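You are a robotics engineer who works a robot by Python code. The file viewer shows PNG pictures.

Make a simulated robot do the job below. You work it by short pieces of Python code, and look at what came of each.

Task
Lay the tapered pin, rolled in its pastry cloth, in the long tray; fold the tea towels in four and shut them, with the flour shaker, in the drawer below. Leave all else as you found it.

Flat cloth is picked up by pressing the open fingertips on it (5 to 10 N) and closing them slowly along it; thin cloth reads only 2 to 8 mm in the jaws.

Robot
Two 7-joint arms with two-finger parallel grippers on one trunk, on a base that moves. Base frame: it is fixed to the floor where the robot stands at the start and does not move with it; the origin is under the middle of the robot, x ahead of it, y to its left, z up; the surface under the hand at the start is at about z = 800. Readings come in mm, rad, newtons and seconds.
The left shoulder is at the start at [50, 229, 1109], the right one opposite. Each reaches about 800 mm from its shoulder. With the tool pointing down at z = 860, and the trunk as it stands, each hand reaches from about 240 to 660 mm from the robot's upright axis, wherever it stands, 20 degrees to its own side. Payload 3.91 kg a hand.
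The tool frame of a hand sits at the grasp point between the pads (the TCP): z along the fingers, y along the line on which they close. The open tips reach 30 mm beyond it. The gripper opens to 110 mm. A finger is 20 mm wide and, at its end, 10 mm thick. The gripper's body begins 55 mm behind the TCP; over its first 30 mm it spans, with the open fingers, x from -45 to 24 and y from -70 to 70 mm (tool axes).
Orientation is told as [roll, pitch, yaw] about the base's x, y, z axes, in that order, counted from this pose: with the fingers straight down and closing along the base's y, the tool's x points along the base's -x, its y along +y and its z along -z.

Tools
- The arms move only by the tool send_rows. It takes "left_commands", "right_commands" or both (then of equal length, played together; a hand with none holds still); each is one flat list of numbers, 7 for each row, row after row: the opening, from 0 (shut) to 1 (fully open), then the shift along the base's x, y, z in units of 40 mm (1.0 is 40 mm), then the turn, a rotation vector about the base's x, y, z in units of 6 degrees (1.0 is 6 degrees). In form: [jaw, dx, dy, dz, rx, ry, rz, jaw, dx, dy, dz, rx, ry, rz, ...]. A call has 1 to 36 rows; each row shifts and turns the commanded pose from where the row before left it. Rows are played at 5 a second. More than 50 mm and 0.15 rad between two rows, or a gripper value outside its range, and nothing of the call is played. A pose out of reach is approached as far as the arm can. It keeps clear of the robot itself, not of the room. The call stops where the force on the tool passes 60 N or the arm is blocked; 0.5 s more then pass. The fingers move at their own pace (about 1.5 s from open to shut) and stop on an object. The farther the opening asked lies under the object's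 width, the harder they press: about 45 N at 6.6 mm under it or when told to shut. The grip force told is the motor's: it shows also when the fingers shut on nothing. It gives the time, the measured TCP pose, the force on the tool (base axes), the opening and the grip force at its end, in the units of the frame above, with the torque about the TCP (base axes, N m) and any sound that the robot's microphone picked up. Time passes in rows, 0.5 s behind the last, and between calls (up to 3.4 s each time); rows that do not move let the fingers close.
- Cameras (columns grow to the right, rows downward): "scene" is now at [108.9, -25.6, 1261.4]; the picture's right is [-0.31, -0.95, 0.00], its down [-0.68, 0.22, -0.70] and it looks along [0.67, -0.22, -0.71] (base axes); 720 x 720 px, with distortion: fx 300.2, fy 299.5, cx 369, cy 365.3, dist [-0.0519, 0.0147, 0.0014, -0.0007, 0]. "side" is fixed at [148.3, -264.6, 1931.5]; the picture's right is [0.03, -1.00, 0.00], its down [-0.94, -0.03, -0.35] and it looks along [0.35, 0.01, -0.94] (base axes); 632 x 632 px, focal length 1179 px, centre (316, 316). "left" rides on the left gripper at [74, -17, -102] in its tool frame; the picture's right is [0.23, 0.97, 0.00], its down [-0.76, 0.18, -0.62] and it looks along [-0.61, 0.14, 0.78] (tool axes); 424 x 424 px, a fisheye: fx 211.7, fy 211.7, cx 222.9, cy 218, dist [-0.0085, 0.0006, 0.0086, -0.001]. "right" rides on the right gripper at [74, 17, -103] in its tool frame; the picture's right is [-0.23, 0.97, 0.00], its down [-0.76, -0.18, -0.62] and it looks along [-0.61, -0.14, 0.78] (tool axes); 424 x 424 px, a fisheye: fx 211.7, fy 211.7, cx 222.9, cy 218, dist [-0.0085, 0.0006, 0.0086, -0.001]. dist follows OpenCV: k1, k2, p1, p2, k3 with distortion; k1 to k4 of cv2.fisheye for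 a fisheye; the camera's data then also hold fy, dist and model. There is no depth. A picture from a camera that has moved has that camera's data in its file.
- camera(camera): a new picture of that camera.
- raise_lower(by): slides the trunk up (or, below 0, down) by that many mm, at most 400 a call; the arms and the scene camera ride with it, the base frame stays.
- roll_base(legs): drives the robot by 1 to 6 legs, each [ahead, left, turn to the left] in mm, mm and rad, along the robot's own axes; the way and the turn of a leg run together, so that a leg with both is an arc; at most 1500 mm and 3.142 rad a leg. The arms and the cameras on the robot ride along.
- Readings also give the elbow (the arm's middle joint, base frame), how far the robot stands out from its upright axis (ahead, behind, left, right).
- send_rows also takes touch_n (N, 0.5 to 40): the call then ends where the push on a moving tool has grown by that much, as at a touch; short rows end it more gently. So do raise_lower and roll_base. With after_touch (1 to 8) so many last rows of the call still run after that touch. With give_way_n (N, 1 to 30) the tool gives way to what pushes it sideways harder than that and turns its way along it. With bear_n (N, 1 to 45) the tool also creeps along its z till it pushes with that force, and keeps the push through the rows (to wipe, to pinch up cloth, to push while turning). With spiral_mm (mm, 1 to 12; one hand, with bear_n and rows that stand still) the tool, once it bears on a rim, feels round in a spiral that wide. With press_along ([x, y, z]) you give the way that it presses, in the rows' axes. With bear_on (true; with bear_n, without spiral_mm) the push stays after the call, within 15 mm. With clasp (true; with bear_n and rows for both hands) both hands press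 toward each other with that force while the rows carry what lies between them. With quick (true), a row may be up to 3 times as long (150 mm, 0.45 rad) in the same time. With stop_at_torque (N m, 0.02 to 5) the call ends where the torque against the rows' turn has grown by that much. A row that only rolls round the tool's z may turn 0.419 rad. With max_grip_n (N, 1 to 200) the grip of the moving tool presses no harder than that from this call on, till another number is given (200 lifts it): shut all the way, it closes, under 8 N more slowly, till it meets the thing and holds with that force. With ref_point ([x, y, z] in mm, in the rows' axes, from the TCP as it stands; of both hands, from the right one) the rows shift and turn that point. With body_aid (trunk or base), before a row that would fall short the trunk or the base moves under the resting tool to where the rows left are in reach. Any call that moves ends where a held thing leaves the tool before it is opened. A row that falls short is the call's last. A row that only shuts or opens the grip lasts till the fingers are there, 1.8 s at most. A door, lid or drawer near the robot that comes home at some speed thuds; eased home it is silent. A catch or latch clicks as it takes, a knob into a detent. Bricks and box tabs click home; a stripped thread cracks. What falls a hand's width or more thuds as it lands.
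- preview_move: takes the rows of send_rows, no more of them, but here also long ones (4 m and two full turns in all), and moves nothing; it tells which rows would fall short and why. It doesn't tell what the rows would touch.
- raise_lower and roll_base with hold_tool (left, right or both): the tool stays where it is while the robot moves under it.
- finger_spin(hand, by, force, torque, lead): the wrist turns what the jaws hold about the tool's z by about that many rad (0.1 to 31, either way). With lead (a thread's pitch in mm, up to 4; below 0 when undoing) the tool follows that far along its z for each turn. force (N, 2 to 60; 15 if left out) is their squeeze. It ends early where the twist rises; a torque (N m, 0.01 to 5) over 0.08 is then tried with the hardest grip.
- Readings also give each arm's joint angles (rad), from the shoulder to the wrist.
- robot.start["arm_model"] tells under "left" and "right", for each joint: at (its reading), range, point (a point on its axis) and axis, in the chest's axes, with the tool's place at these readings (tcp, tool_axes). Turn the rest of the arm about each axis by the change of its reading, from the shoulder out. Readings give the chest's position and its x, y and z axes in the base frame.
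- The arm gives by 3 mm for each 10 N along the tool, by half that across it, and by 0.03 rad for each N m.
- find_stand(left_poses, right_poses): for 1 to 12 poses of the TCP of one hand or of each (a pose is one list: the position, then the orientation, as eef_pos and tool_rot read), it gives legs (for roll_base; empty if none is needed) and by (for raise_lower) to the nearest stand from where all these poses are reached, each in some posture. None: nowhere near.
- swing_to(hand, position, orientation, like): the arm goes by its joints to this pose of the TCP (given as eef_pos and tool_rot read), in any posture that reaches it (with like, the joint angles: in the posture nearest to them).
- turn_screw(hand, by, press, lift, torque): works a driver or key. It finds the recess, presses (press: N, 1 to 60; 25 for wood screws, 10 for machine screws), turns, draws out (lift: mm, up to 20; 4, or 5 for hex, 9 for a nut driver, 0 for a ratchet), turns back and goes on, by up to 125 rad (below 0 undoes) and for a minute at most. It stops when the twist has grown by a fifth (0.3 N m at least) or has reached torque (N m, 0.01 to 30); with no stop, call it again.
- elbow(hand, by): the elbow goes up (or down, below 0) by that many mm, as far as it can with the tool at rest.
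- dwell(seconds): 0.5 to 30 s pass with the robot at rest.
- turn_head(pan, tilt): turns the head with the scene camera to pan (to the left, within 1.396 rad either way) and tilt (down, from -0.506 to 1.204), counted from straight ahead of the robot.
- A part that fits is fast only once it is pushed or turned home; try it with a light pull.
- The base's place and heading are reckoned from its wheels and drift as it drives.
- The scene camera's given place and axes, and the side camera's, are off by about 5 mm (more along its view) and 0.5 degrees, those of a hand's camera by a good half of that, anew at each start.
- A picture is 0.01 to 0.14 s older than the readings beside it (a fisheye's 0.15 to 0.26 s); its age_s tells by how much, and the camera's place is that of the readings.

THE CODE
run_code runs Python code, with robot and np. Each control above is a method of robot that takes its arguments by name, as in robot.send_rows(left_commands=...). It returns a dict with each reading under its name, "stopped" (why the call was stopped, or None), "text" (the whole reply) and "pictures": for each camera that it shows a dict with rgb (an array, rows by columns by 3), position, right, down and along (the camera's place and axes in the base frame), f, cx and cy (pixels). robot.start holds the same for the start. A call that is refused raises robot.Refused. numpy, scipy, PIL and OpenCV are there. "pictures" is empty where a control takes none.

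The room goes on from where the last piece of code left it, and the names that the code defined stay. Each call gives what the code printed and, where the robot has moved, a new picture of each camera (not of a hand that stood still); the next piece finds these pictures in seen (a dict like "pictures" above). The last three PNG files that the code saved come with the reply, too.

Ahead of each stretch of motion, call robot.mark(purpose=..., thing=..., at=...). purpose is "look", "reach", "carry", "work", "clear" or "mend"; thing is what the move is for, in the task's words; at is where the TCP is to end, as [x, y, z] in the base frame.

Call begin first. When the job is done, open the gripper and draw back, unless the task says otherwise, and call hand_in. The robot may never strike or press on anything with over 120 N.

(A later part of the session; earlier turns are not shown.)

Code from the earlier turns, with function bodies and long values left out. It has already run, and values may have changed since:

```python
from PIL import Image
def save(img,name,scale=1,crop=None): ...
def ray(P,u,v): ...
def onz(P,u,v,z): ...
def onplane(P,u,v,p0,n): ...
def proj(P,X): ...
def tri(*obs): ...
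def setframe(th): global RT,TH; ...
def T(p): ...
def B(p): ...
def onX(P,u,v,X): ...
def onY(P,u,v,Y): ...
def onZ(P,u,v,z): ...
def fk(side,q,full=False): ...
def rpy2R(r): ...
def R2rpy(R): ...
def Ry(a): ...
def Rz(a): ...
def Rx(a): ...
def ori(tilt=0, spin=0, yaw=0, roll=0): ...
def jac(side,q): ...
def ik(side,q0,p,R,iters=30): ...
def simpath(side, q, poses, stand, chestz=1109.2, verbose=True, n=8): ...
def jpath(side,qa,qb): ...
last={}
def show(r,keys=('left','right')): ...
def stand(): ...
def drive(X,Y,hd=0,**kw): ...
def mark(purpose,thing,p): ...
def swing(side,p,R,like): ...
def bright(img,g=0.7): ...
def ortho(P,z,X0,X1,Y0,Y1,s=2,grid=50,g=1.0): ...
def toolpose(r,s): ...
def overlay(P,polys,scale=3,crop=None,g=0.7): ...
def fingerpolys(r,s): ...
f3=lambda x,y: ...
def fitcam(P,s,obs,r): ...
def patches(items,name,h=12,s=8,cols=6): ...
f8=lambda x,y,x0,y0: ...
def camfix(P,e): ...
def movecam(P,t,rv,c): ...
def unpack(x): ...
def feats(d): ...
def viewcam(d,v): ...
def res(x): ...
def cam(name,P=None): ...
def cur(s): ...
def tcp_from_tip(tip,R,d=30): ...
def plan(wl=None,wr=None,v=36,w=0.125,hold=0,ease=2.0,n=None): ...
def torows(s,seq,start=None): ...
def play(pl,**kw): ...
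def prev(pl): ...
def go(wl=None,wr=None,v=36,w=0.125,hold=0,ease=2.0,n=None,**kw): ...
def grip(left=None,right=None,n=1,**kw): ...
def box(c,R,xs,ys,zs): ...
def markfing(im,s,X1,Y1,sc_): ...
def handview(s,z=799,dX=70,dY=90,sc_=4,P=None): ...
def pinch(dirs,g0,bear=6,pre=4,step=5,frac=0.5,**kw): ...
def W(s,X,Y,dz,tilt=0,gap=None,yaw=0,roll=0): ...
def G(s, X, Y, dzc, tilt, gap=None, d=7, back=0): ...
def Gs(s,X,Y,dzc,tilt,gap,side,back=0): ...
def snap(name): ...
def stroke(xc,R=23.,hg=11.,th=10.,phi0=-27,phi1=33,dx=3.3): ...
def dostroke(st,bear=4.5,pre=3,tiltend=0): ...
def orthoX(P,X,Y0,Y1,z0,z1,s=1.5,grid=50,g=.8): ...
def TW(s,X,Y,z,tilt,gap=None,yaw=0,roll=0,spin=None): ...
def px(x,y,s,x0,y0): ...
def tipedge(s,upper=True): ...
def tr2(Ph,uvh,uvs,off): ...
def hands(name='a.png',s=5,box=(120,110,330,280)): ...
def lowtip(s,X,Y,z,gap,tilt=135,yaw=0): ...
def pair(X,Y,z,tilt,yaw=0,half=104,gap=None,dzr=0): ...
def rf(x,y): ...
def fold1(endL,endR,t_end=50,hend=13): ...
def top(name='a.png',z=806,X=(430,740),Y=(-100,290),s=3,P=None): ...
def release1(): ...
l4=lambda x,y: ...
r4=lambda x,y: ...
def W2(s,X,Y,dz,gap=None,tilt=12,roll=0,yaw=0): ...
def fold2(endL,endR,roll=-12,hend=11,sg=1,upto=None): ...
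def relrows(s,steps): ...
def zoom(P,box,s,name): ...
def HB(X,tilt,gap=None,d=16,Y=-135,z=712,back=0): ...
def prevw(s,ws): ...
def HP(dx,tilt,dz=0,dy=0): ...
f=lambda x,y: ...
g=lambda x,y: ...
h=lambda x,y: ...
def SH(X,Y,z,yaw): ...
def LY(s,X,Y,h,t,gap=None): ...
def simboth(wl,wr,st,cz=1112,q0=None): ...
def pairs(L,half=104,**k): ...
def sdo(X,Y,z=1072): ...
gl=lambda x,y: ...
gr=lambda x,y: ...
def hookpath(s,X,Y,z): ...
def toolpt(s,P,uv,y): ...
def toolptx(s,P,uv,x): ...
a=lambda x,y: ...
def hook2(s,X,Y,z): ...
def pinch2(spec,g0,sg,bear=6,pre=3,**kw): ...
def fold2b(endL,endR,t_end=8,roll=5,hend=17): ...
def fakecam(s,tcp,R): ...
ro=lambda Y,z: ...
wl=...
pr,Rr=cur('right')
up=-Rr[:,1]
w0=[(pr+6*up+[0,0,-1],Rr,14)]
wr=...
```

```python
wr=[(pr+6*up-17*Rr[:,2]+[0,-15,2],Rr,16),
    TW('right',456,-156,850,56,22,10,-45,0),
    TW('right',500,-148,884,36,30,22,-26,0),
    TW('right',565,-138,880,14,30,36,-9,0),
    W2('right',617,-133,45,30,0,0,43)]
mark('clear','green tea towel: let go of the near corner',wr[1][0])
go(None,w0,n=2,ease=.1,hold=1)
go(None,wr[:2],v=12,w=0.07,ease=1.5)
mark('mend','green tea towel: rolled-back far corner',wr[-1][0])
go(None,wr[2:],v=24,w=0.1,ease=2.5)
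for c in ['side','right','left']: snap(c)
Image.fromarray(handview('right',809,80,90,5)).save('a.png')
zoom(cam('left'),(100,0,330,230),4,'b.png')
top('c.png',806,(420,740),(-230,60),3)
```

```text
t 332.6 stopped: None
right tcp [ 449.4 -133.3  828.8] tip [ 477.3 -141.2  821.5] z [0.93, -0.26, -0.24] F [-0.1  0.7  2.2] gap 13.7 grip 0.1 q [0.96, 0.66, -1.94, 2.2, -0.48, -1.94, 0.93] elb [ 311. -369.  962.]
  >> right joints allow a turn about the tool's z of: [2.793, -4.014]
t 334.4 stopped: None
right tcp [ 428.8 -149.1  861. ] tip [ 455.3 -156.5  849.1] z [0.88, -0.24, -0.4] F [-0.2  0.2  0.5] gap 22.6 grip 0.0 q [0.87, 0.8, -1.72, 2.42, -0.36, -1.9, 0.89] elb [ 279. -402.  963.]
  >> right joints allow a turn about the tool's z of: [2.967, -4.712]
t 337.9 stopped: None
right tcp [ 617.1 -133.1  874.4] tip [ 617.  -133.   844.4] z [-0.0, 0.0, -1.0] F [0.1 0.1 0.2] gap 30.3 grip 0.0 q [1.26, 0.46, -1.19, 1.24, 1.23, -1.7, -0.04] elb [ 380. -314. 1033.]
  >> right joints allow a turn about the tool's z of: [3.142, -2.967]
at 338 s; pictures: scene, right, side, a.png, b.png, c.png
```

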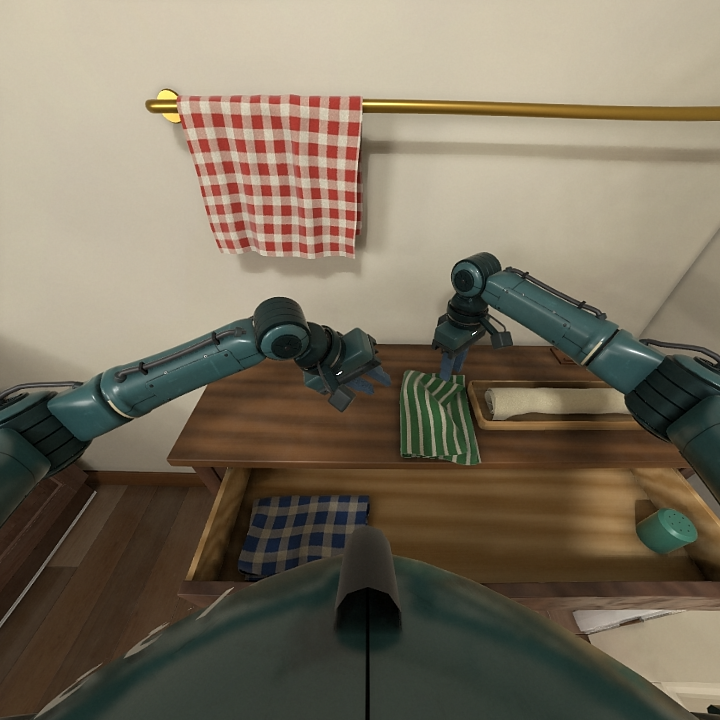

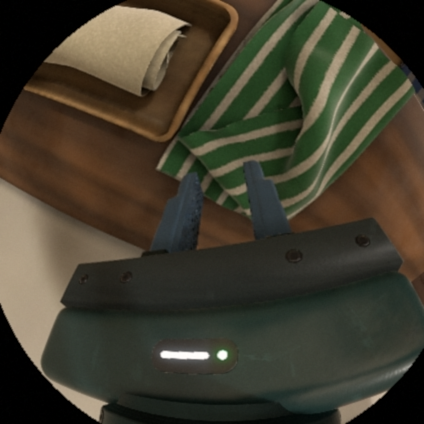

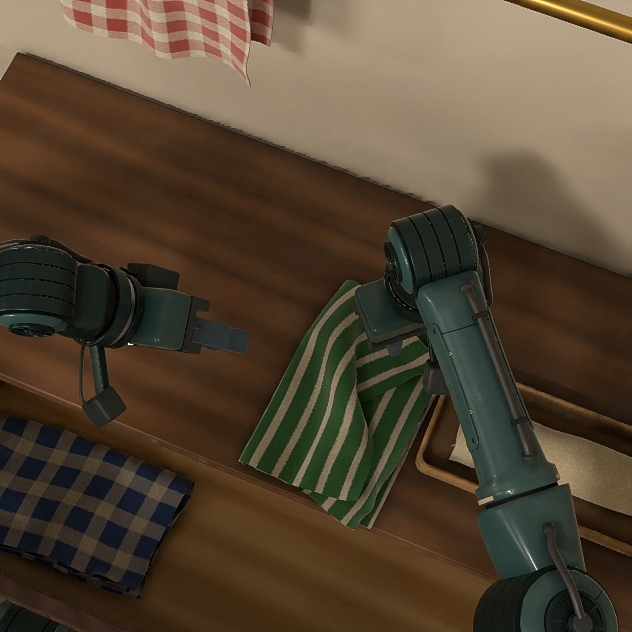

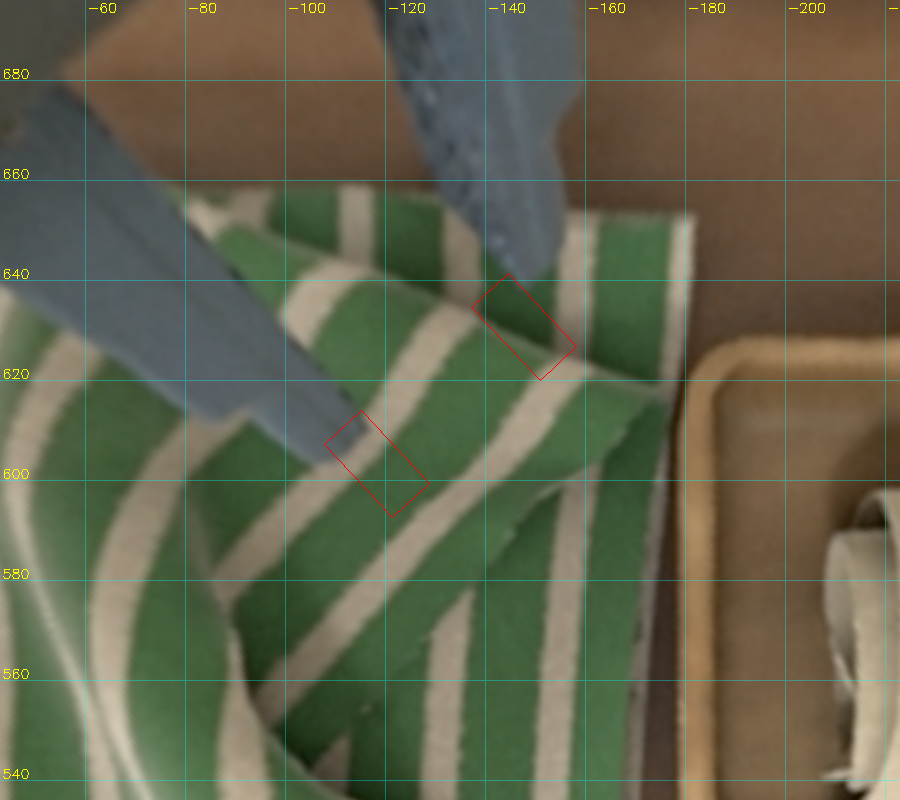

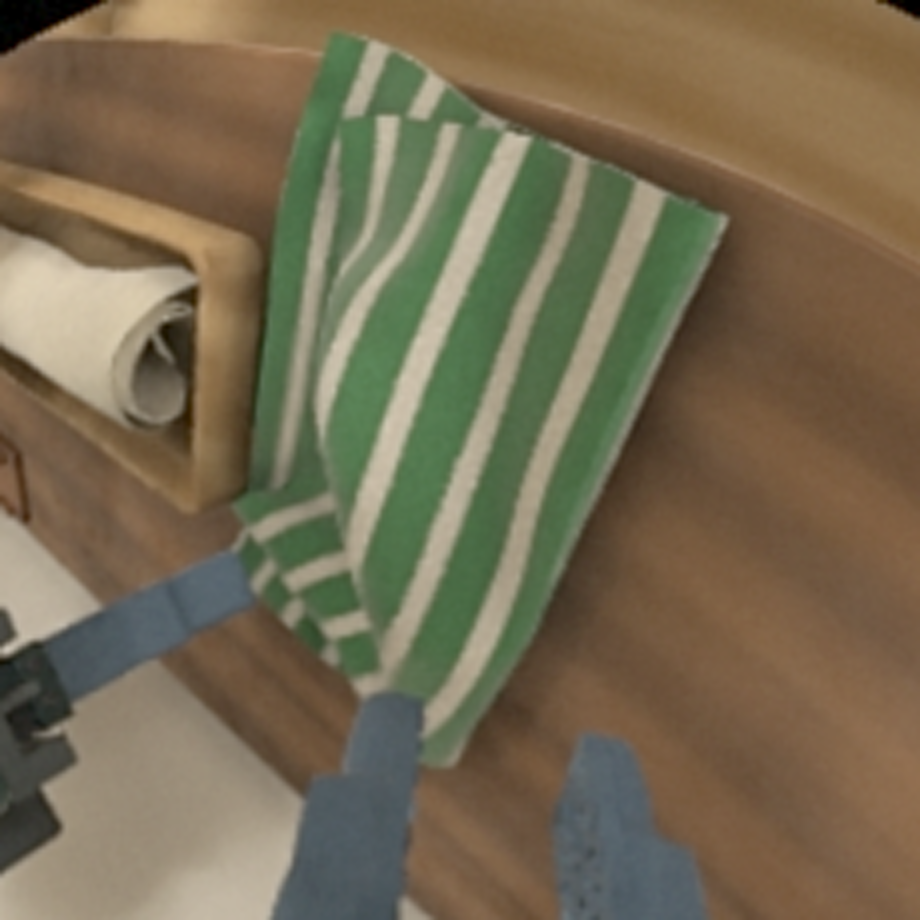

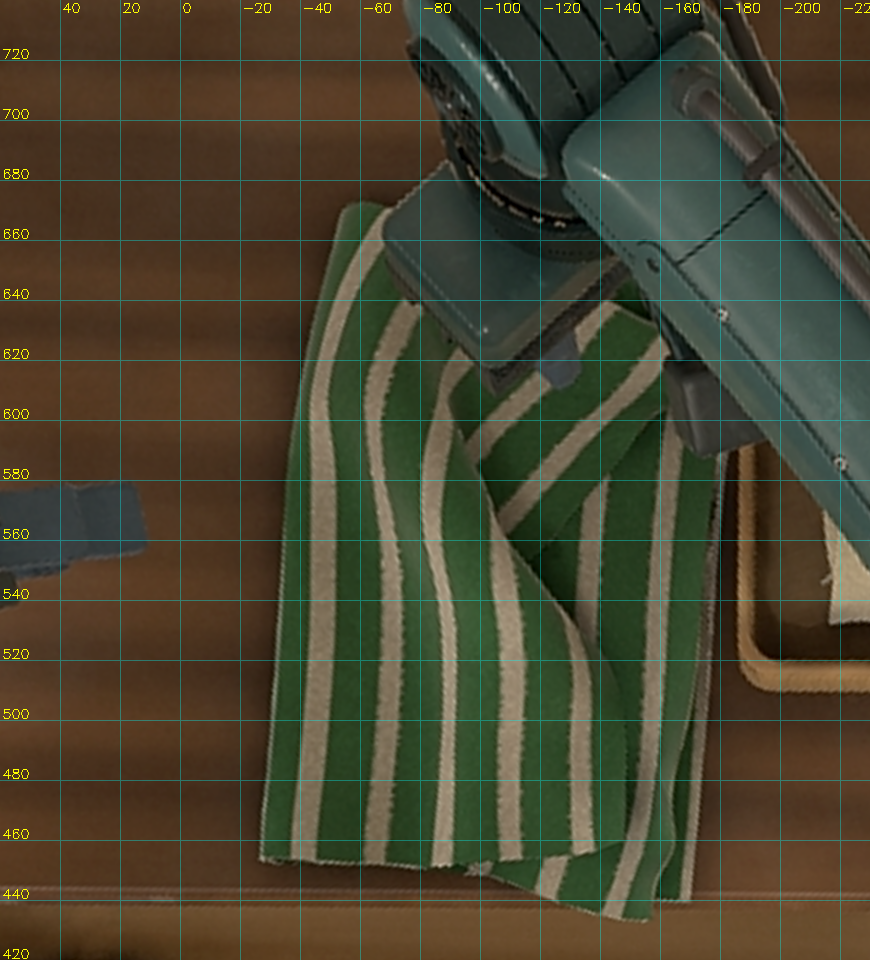

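```python
mark('mend','green tea towel: pinch the top layer at its far corner',W2('right',600,-132,6,30,0,0,43)[0])
go(None,[W2('right',602,-132,26,30,0,0,43),W2('right',600,-132,17,30,0,0,43)],v=14,ease=1.5)
r=go(None,[W2('right',600,-132,0,30,0,0,43)],v=4,ease=.1,touch_n=3)
print(r['stopped'])
P=snap('right'); Image.fromarray(handview('right',807,70,80,5)).save('a.png')
```

```text
t 339.0 stopped: None
right tcp [ 600.5 -132.6  846.6] tip [ 600.5 -132.6  816.6] z [-0.0, 0.0, -1.0] F [-0.1  0.1  0.2] gap 30.3 grip 0.1 q [1.2, 0.49, -1.2, 1.32, 1.21, -1.66, 0.01] elb [ 369. -324. 1017.]
  >> right joints allow a turn about the tool's z of: [3.316, -2.967]
t 340.4 stopped: None
right tcp [ 599.3 -132.1  829.9] tip [ 599.3 -132.   799.9] z [-0.0, 0.0, -1.0] F [-0.3  0.3  0.6] gap 30.3 grip 0.1 q [1.17, 0.49, -1.21, 1.31, 1.19, -1.63, -0.0] elb [ 367. -323. 1010.]
  >> right joints allow a turn about the tool's z of: [3.316, -2.967]
None
at 340 s; pictures: scene, right, side, a.png
```

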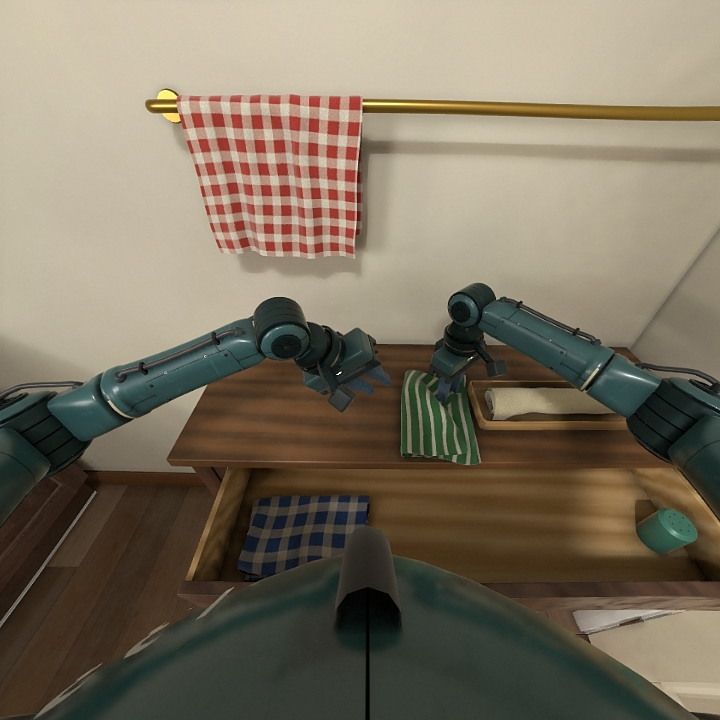

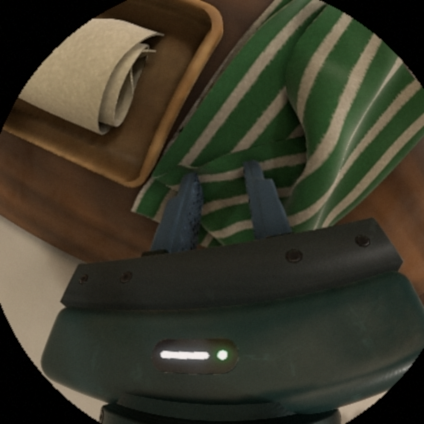

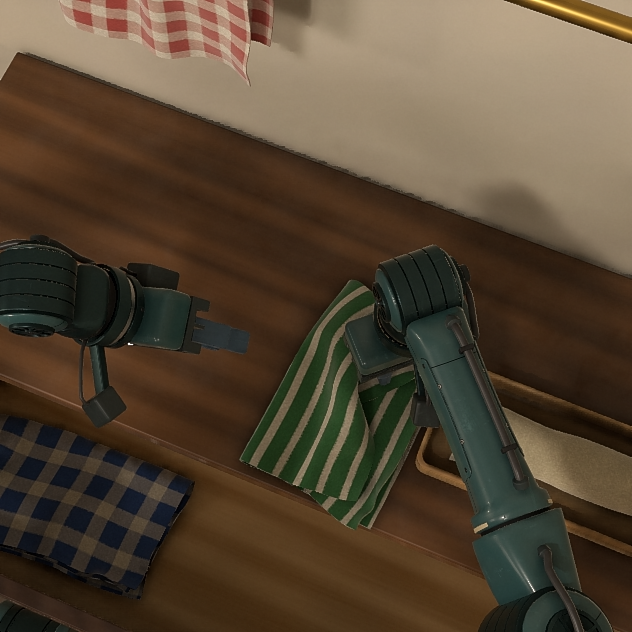

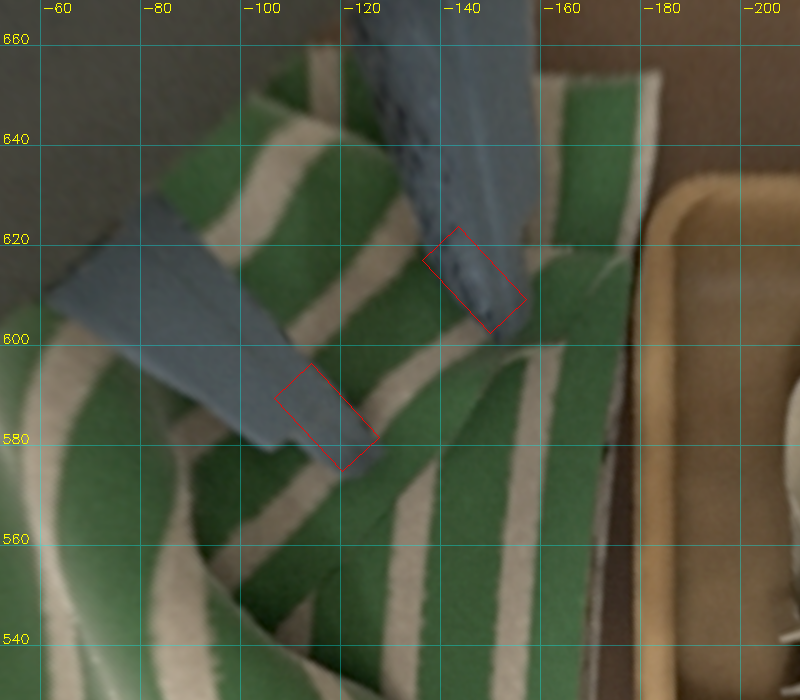

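```python
r=pinch({'right':(0,0,0)},30,bear=5,pre=4,step=5,max_grip_n=20)
P=snap('right'); zoom(P,(110,60,370,280),4,'a.png')
```

```text
t 344.4 stopped: None
right tcp [ 600.  -131.4  827.7] tip [ 600.1 -131.5  797.7] z [0.01, -0.0, -1.0] F [-0.7 -0.4  4.6] gap 2.2 grip 25.6 q [1.17, 0.49, -1.21, 1.31, 1.18, -1.62, 0.0] elb [ 367. -321. 1008.]
  >> right joints allow a turn about the tool's z of: [3.316, -2.967]
at 344 s; pictures: scene, right, side, a.png
```

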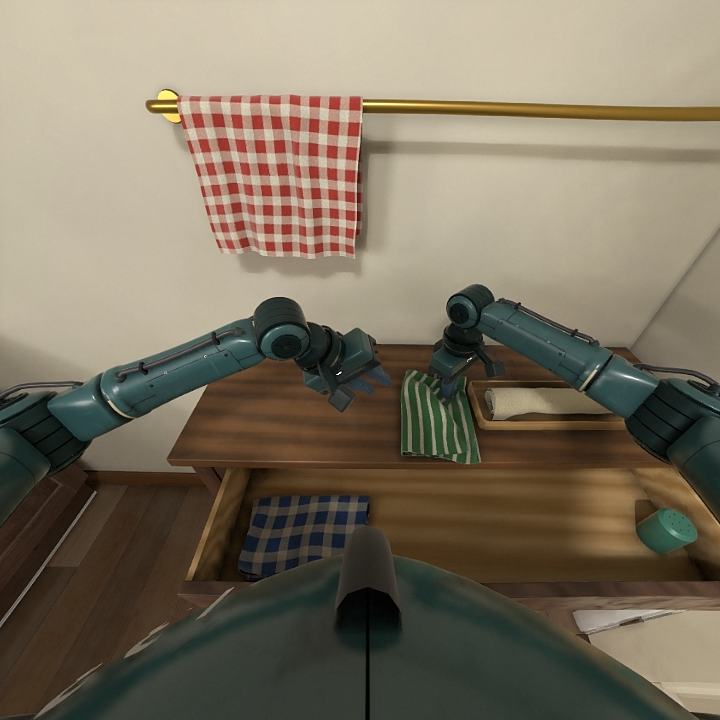

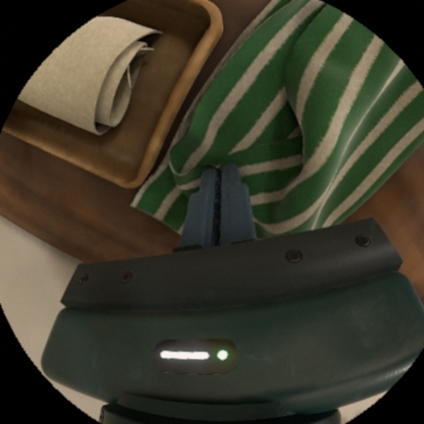

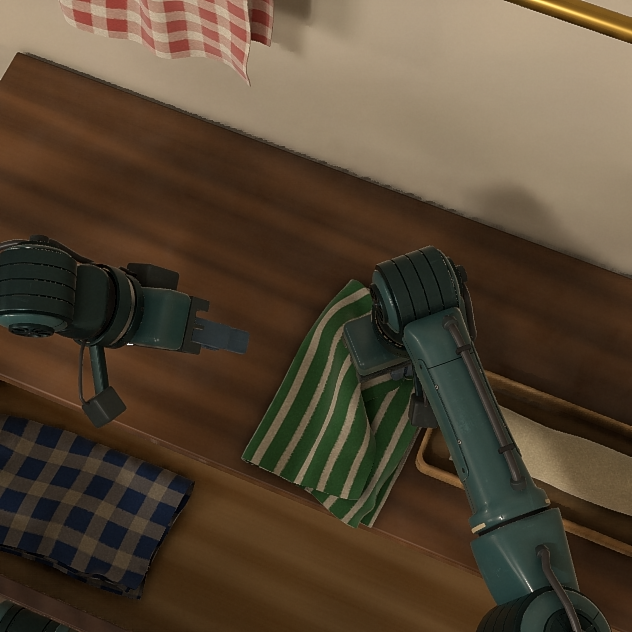

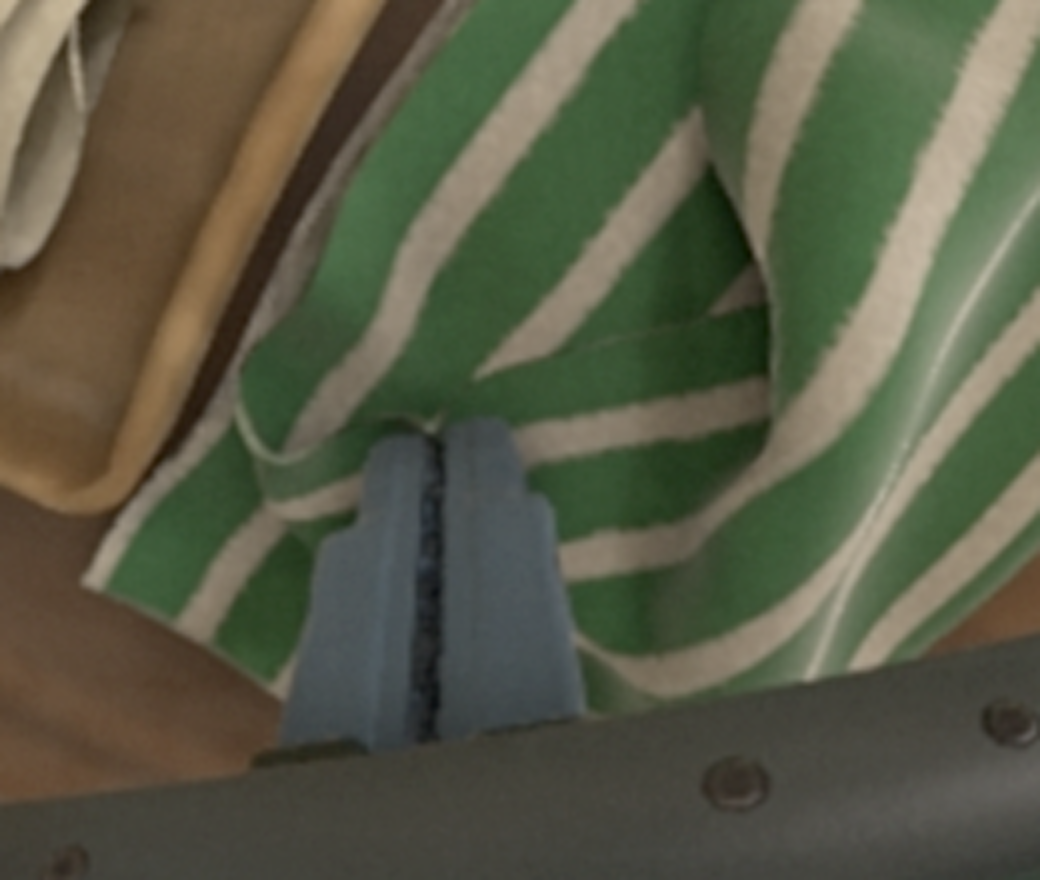

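```python
wr=[W2('right',603,-135,14,None,0,0,46),W2('right',622,-147,22,None,0,0,62),W2('right',637,-156,16,None,0,0,80),W2('right',643,-159,8,None,0,0,86)]
mark('mend','green tea towel: carry the far corner back out',wr[-1][0])
r=go(None,wr,v=9,w=0.08,ease=1.5)
for c in ['side','right','left']: snap(c)
zoom(cam('right'),(90,20,400,280),4,'a.png')
zoom(cam('left'),(100,0,330,230),4,'b.png')
Image.fromarray(handview('right',801,110,110,4)).save('c.png')
```

```text
t 347.5 stopped: None
right tcp [ 642.6 -159.7  835.1] tip [ 642.5 -159.7  805.1] z [-0.0, -0.0, -1.0] F [-0.6 -0.1  0.6] gap 1.9 grip 24.7 q [1.25, 0.43, -1.24, 1.05, 1.23, -1.59, -0.93] elb [ 381. -306. 1028.]
  >> right joints allow a turn about the tool's z of: [4.014, -2.094]
at 347 s; pictures: scene, right, side, a.png, b.png, c.png
```

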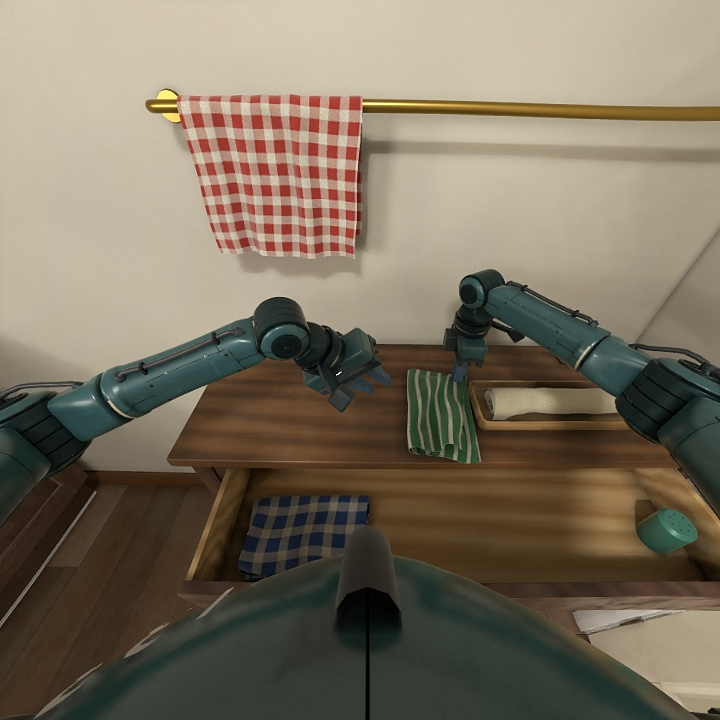

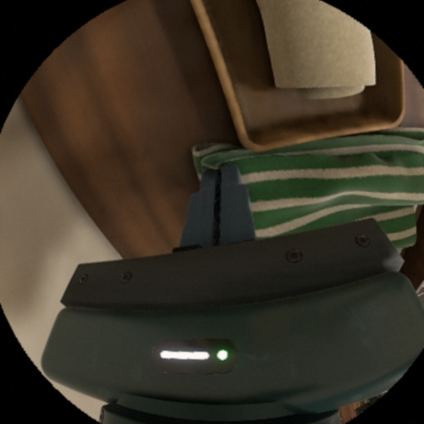

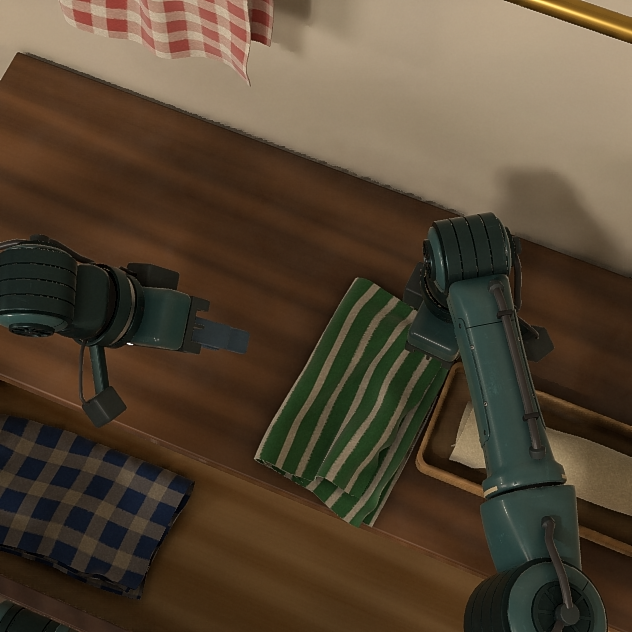

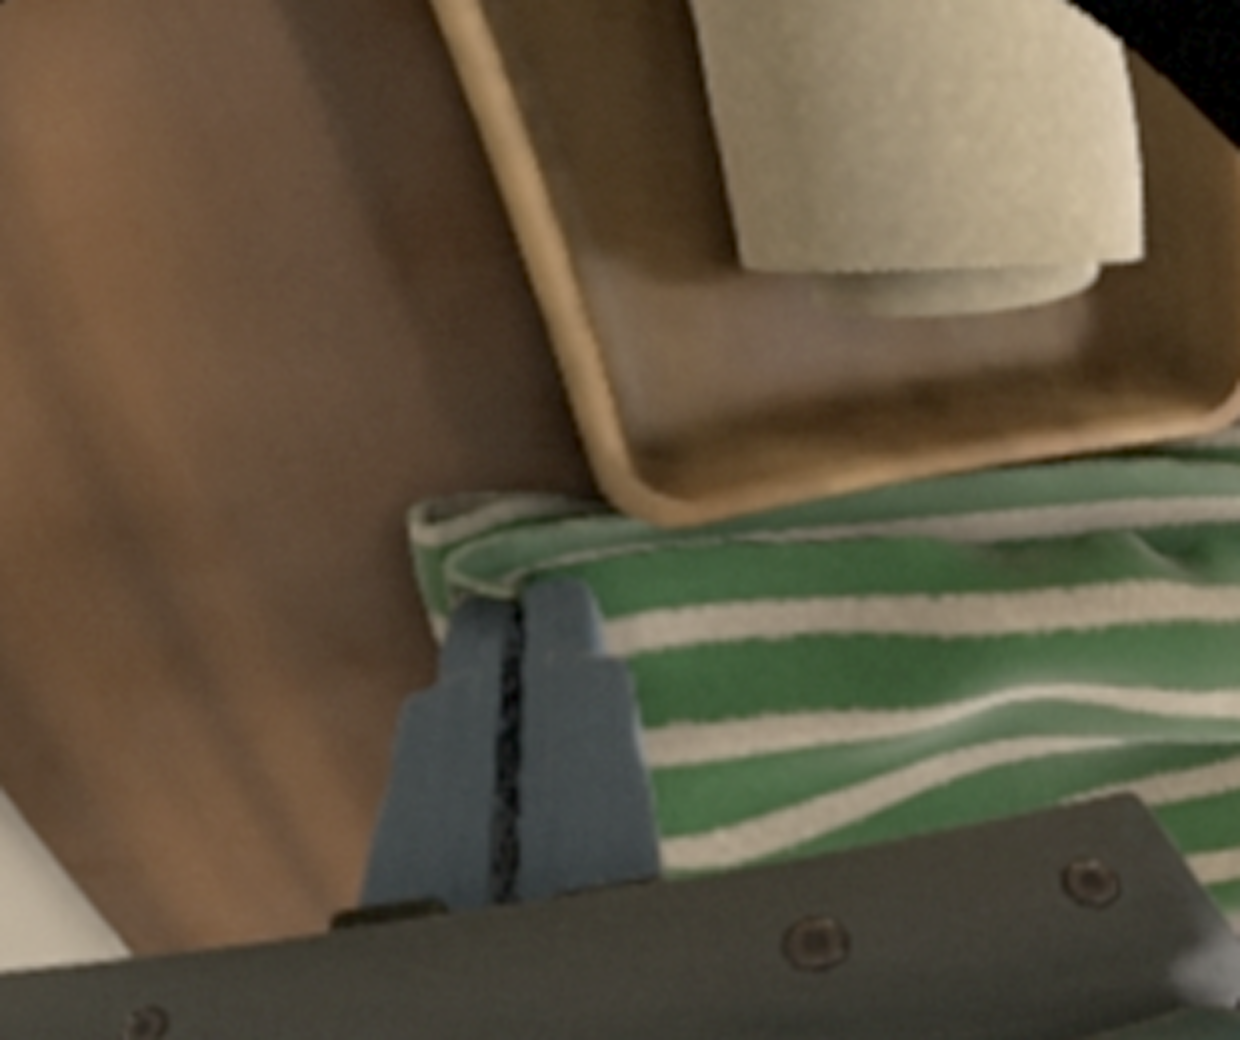

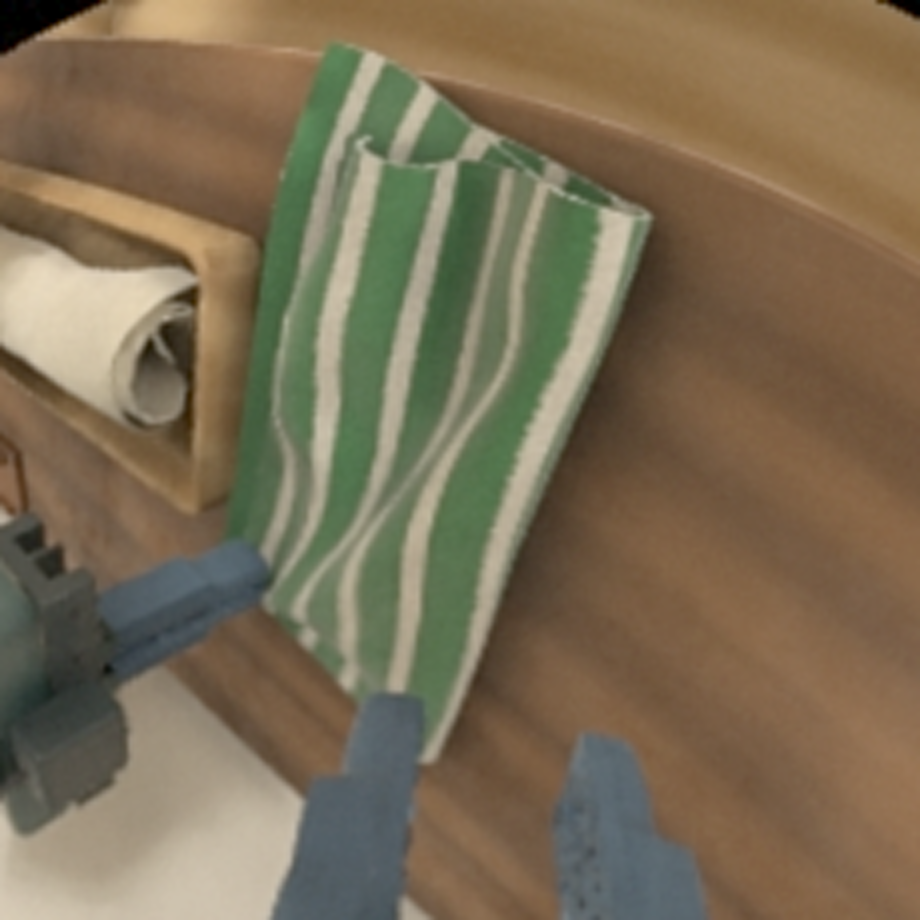

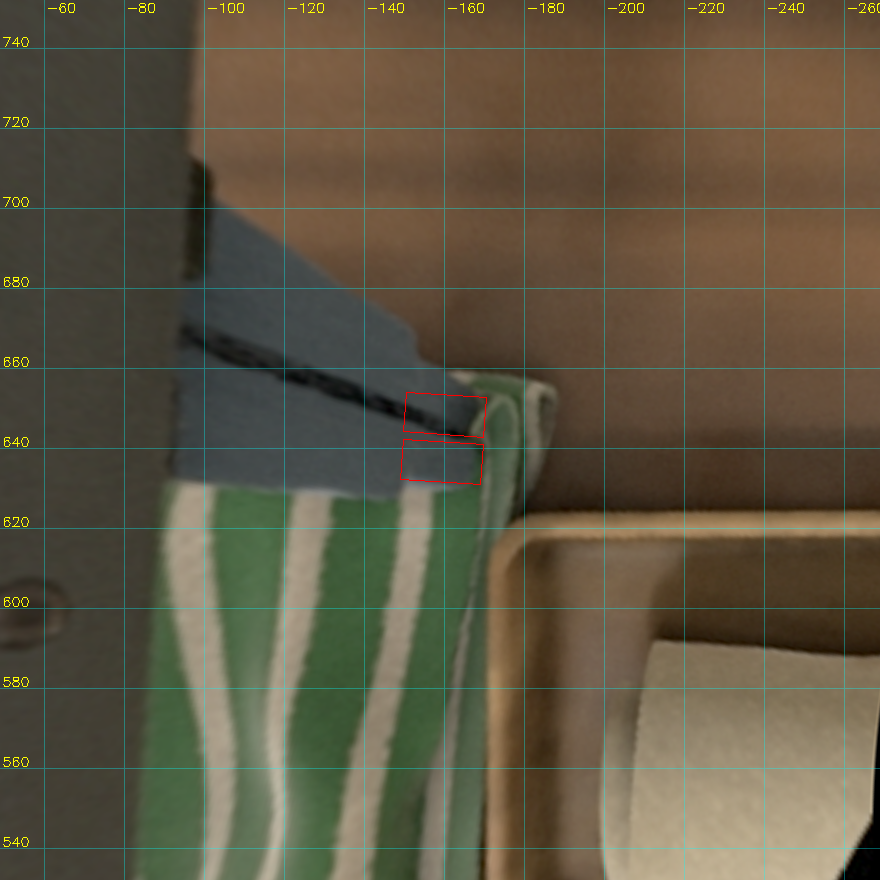

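```python
p,R=cur('right')
mark('clear','green tea towel: let go of the far corner',W2('right',600,-190,110,50,15,0,86)[0])
go(None,[(p+[3,0,0],R,16)],n=2,ease=.1,hold=1)
r=go(None,[W2('right',645,-161,34,20,0,0,86),TW('right',600,-200,900,12,40,-4)],v=18,ease=2)
for c in ['side','right','left']: snap(c)
top('a.png',806,(410,700),(-220,20),4)
zoom(cam('left'),(100,0,330,230),4,'b.png')
zoom(cam('right'),(120,20,424,280),4,'c.png')
```

```text
t 348.2 stopped: None
right tcp [ 644.9 -159.5  835.3] tip [ 644.8 -159.5  805.3] z [-0.0, -0.0, -1.0] F [-0.9 -0.   1. ] gap 15.9 grip 0.1 q [1.25, 0.43, -1.24, 1.03, 1.23, -1.59, -0.94] elb [ 382. -304. 1028.]
  >> right joints allow a turn about the tool's z of: [4.014, -2.094]
t 350.5 stopped: None
right tcp [ 594.  -199.3  929.4] tip [ 600.2 -199.6  900. ] z [0.21, -0.01, -0.98] F [ 0.1 -0.1  0.4] gap 40.0 grip 0.1 q [1.3, 0.76, -1.18, 1.61, 1.22, -1.64, -0.73] elb [ 336. -394. 1057.]
  >> right joints allow a turn about the tool's z of: [3.84, -2.269]
at 350 s; pictures: scene, right, side, a.png, b.png, c.png
```

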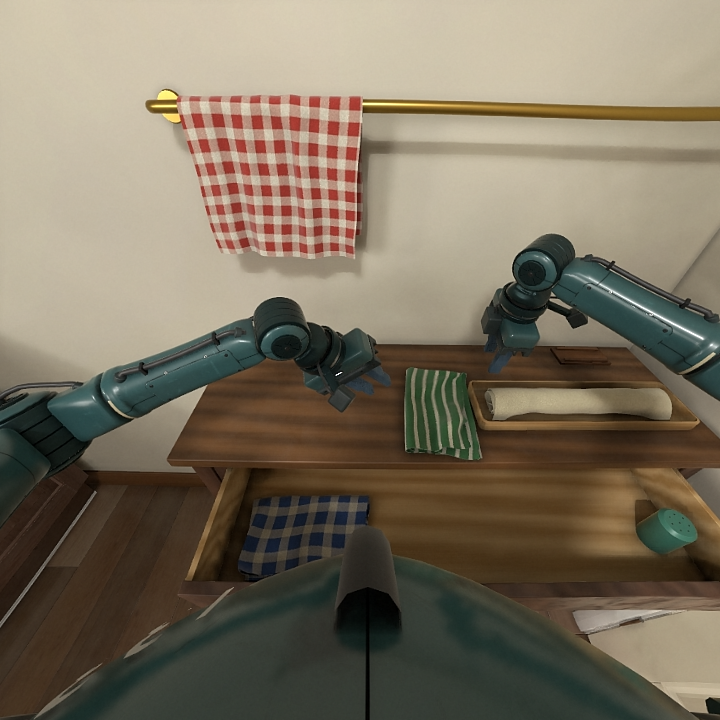

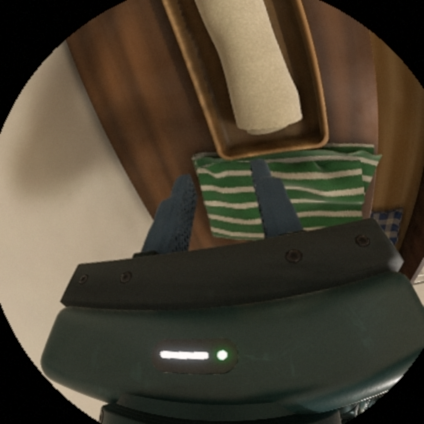

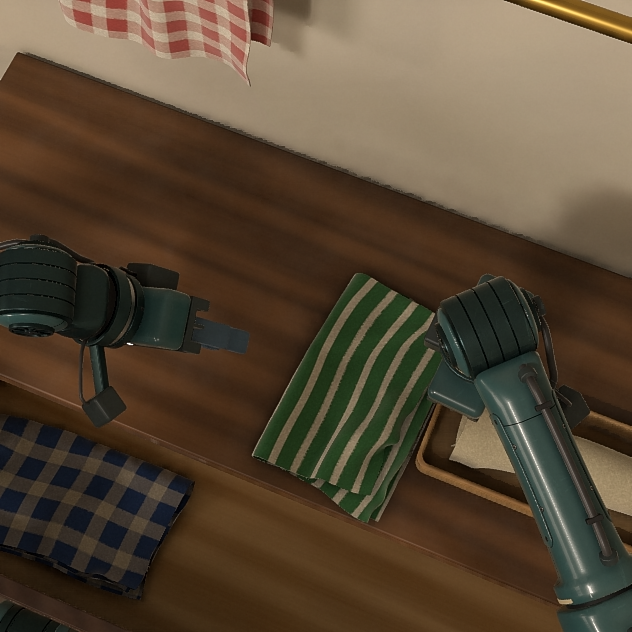

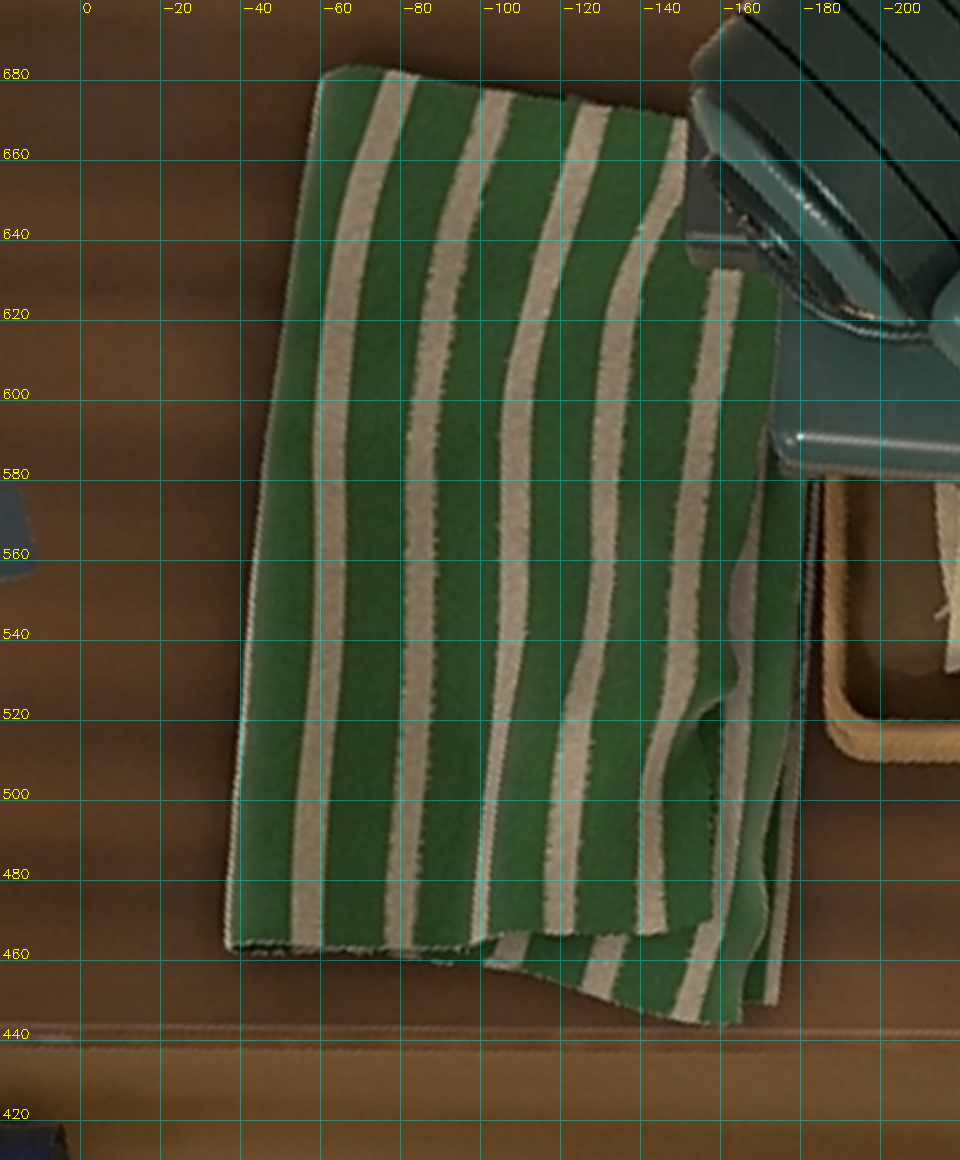

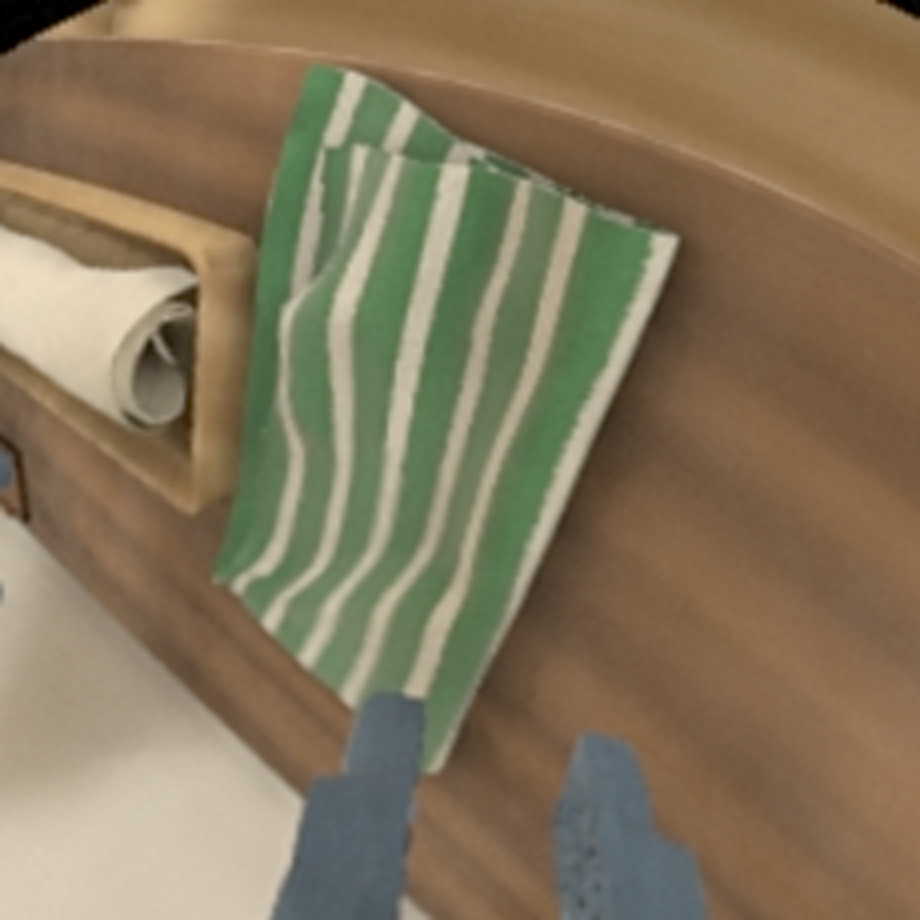

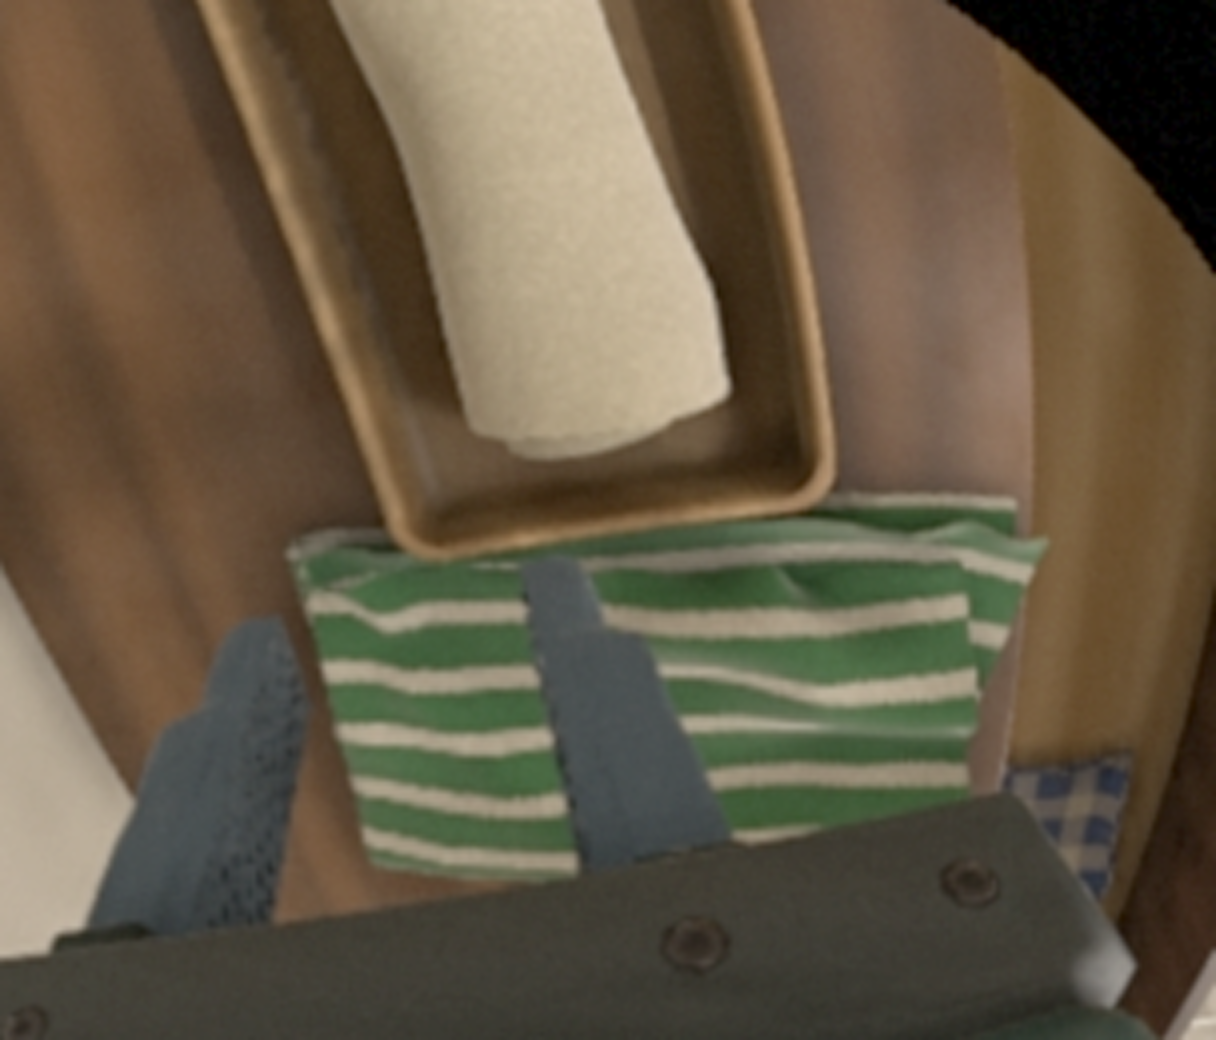

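```python
mark('reach','green tea towel: press its middle to slide it to the edge',TW('right',540,-106,800,0,50,-5)[0])
show(drive(0,35,0)); print(stand())
r=go(None,[TW('right',543,-130,860,3,50,-5),TW('right',540,-106,824,0,50,-5)],v=18,ease=2)
r=go(None,[TW('right',540,-106,794,0,50,-5)],v=5,ease=.1,touch_n=2.5)
for c in ['side','right','left']: snap(c)
top('a.png',806,(410,700),(-220,20),4)
Image.fromarray(handview('right',801,140,110,3)).save('b.png')
```

```text
t 351.6 stopped: None
left tcp [472.2  28.9 927.9] tip [481.5  11.4 905.4] z [0.31, -0.58, -0.75] F [0.7 0.1 0.5] gap 25.5 grip 0.1 q [1.13, 0.55, -1.18, 1.9, 1.14, -1.11, 1.35] elb [ 299.  409. 1002.]
right tcp [ 540.8 -199.8  929.3] tip [ 547.  -200.1  899.9] z [0.21, -0.01, -0.98] F [-0.3  0.1  0.1] gap 40.0 grip 0.0 q [1.3, 0.76, -1.18, 1.61, 1.22, -1.64, -0.73] elb [ 282. -394. 1057.]
(np.float64(3.3891895936080054), np.float64(32.92056187094289), np.float64(0.5329560679866001))
t 354.1 stopped: None
right tcp [ 539.7 -106.1  853.4] tip [ 539.8 -106.1  823.4] z [0.0, 0.0, -1.0] F [-0.2 -0.2  0.5] gap 50.0 grip 0.1 q [1.23, 0.46, -1.24, 1.35, 1.23, -1.66, -0.65] elb [ 323. -313. 1023.]
  >> right joints allow a turn about the tool's z of: [3.84, -2.269]
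t 356.1 stopped: stopped in row 6 (right hand): the force on the tool changed by as much as was asked; the commanded pose now lies on the row's line, as far along as the tool got
right tcp [ 540.7 -105.9  828.1] tip [ 540.6 -105.9  798.1] z [-0.01, -0.0, -1.0] F [-0.4 -0.8  1.8] gap 50.0 grip 0.1 q [1.19, 0.44, -1.25, 1.31, 1.2, -1.62, -0.68] elb [ 321. -310. 1012.]
  >> right joints allow a turn about the tool's z of: [4.014, -2.269]
  >> stopped in row 6 (right hand): the force on the tool changed by as much as was asked; the commanded pose now lies on the row's line, as far along as the tool got
at 356 s; pictures: scene, right, left, side, a.png, b.png
```

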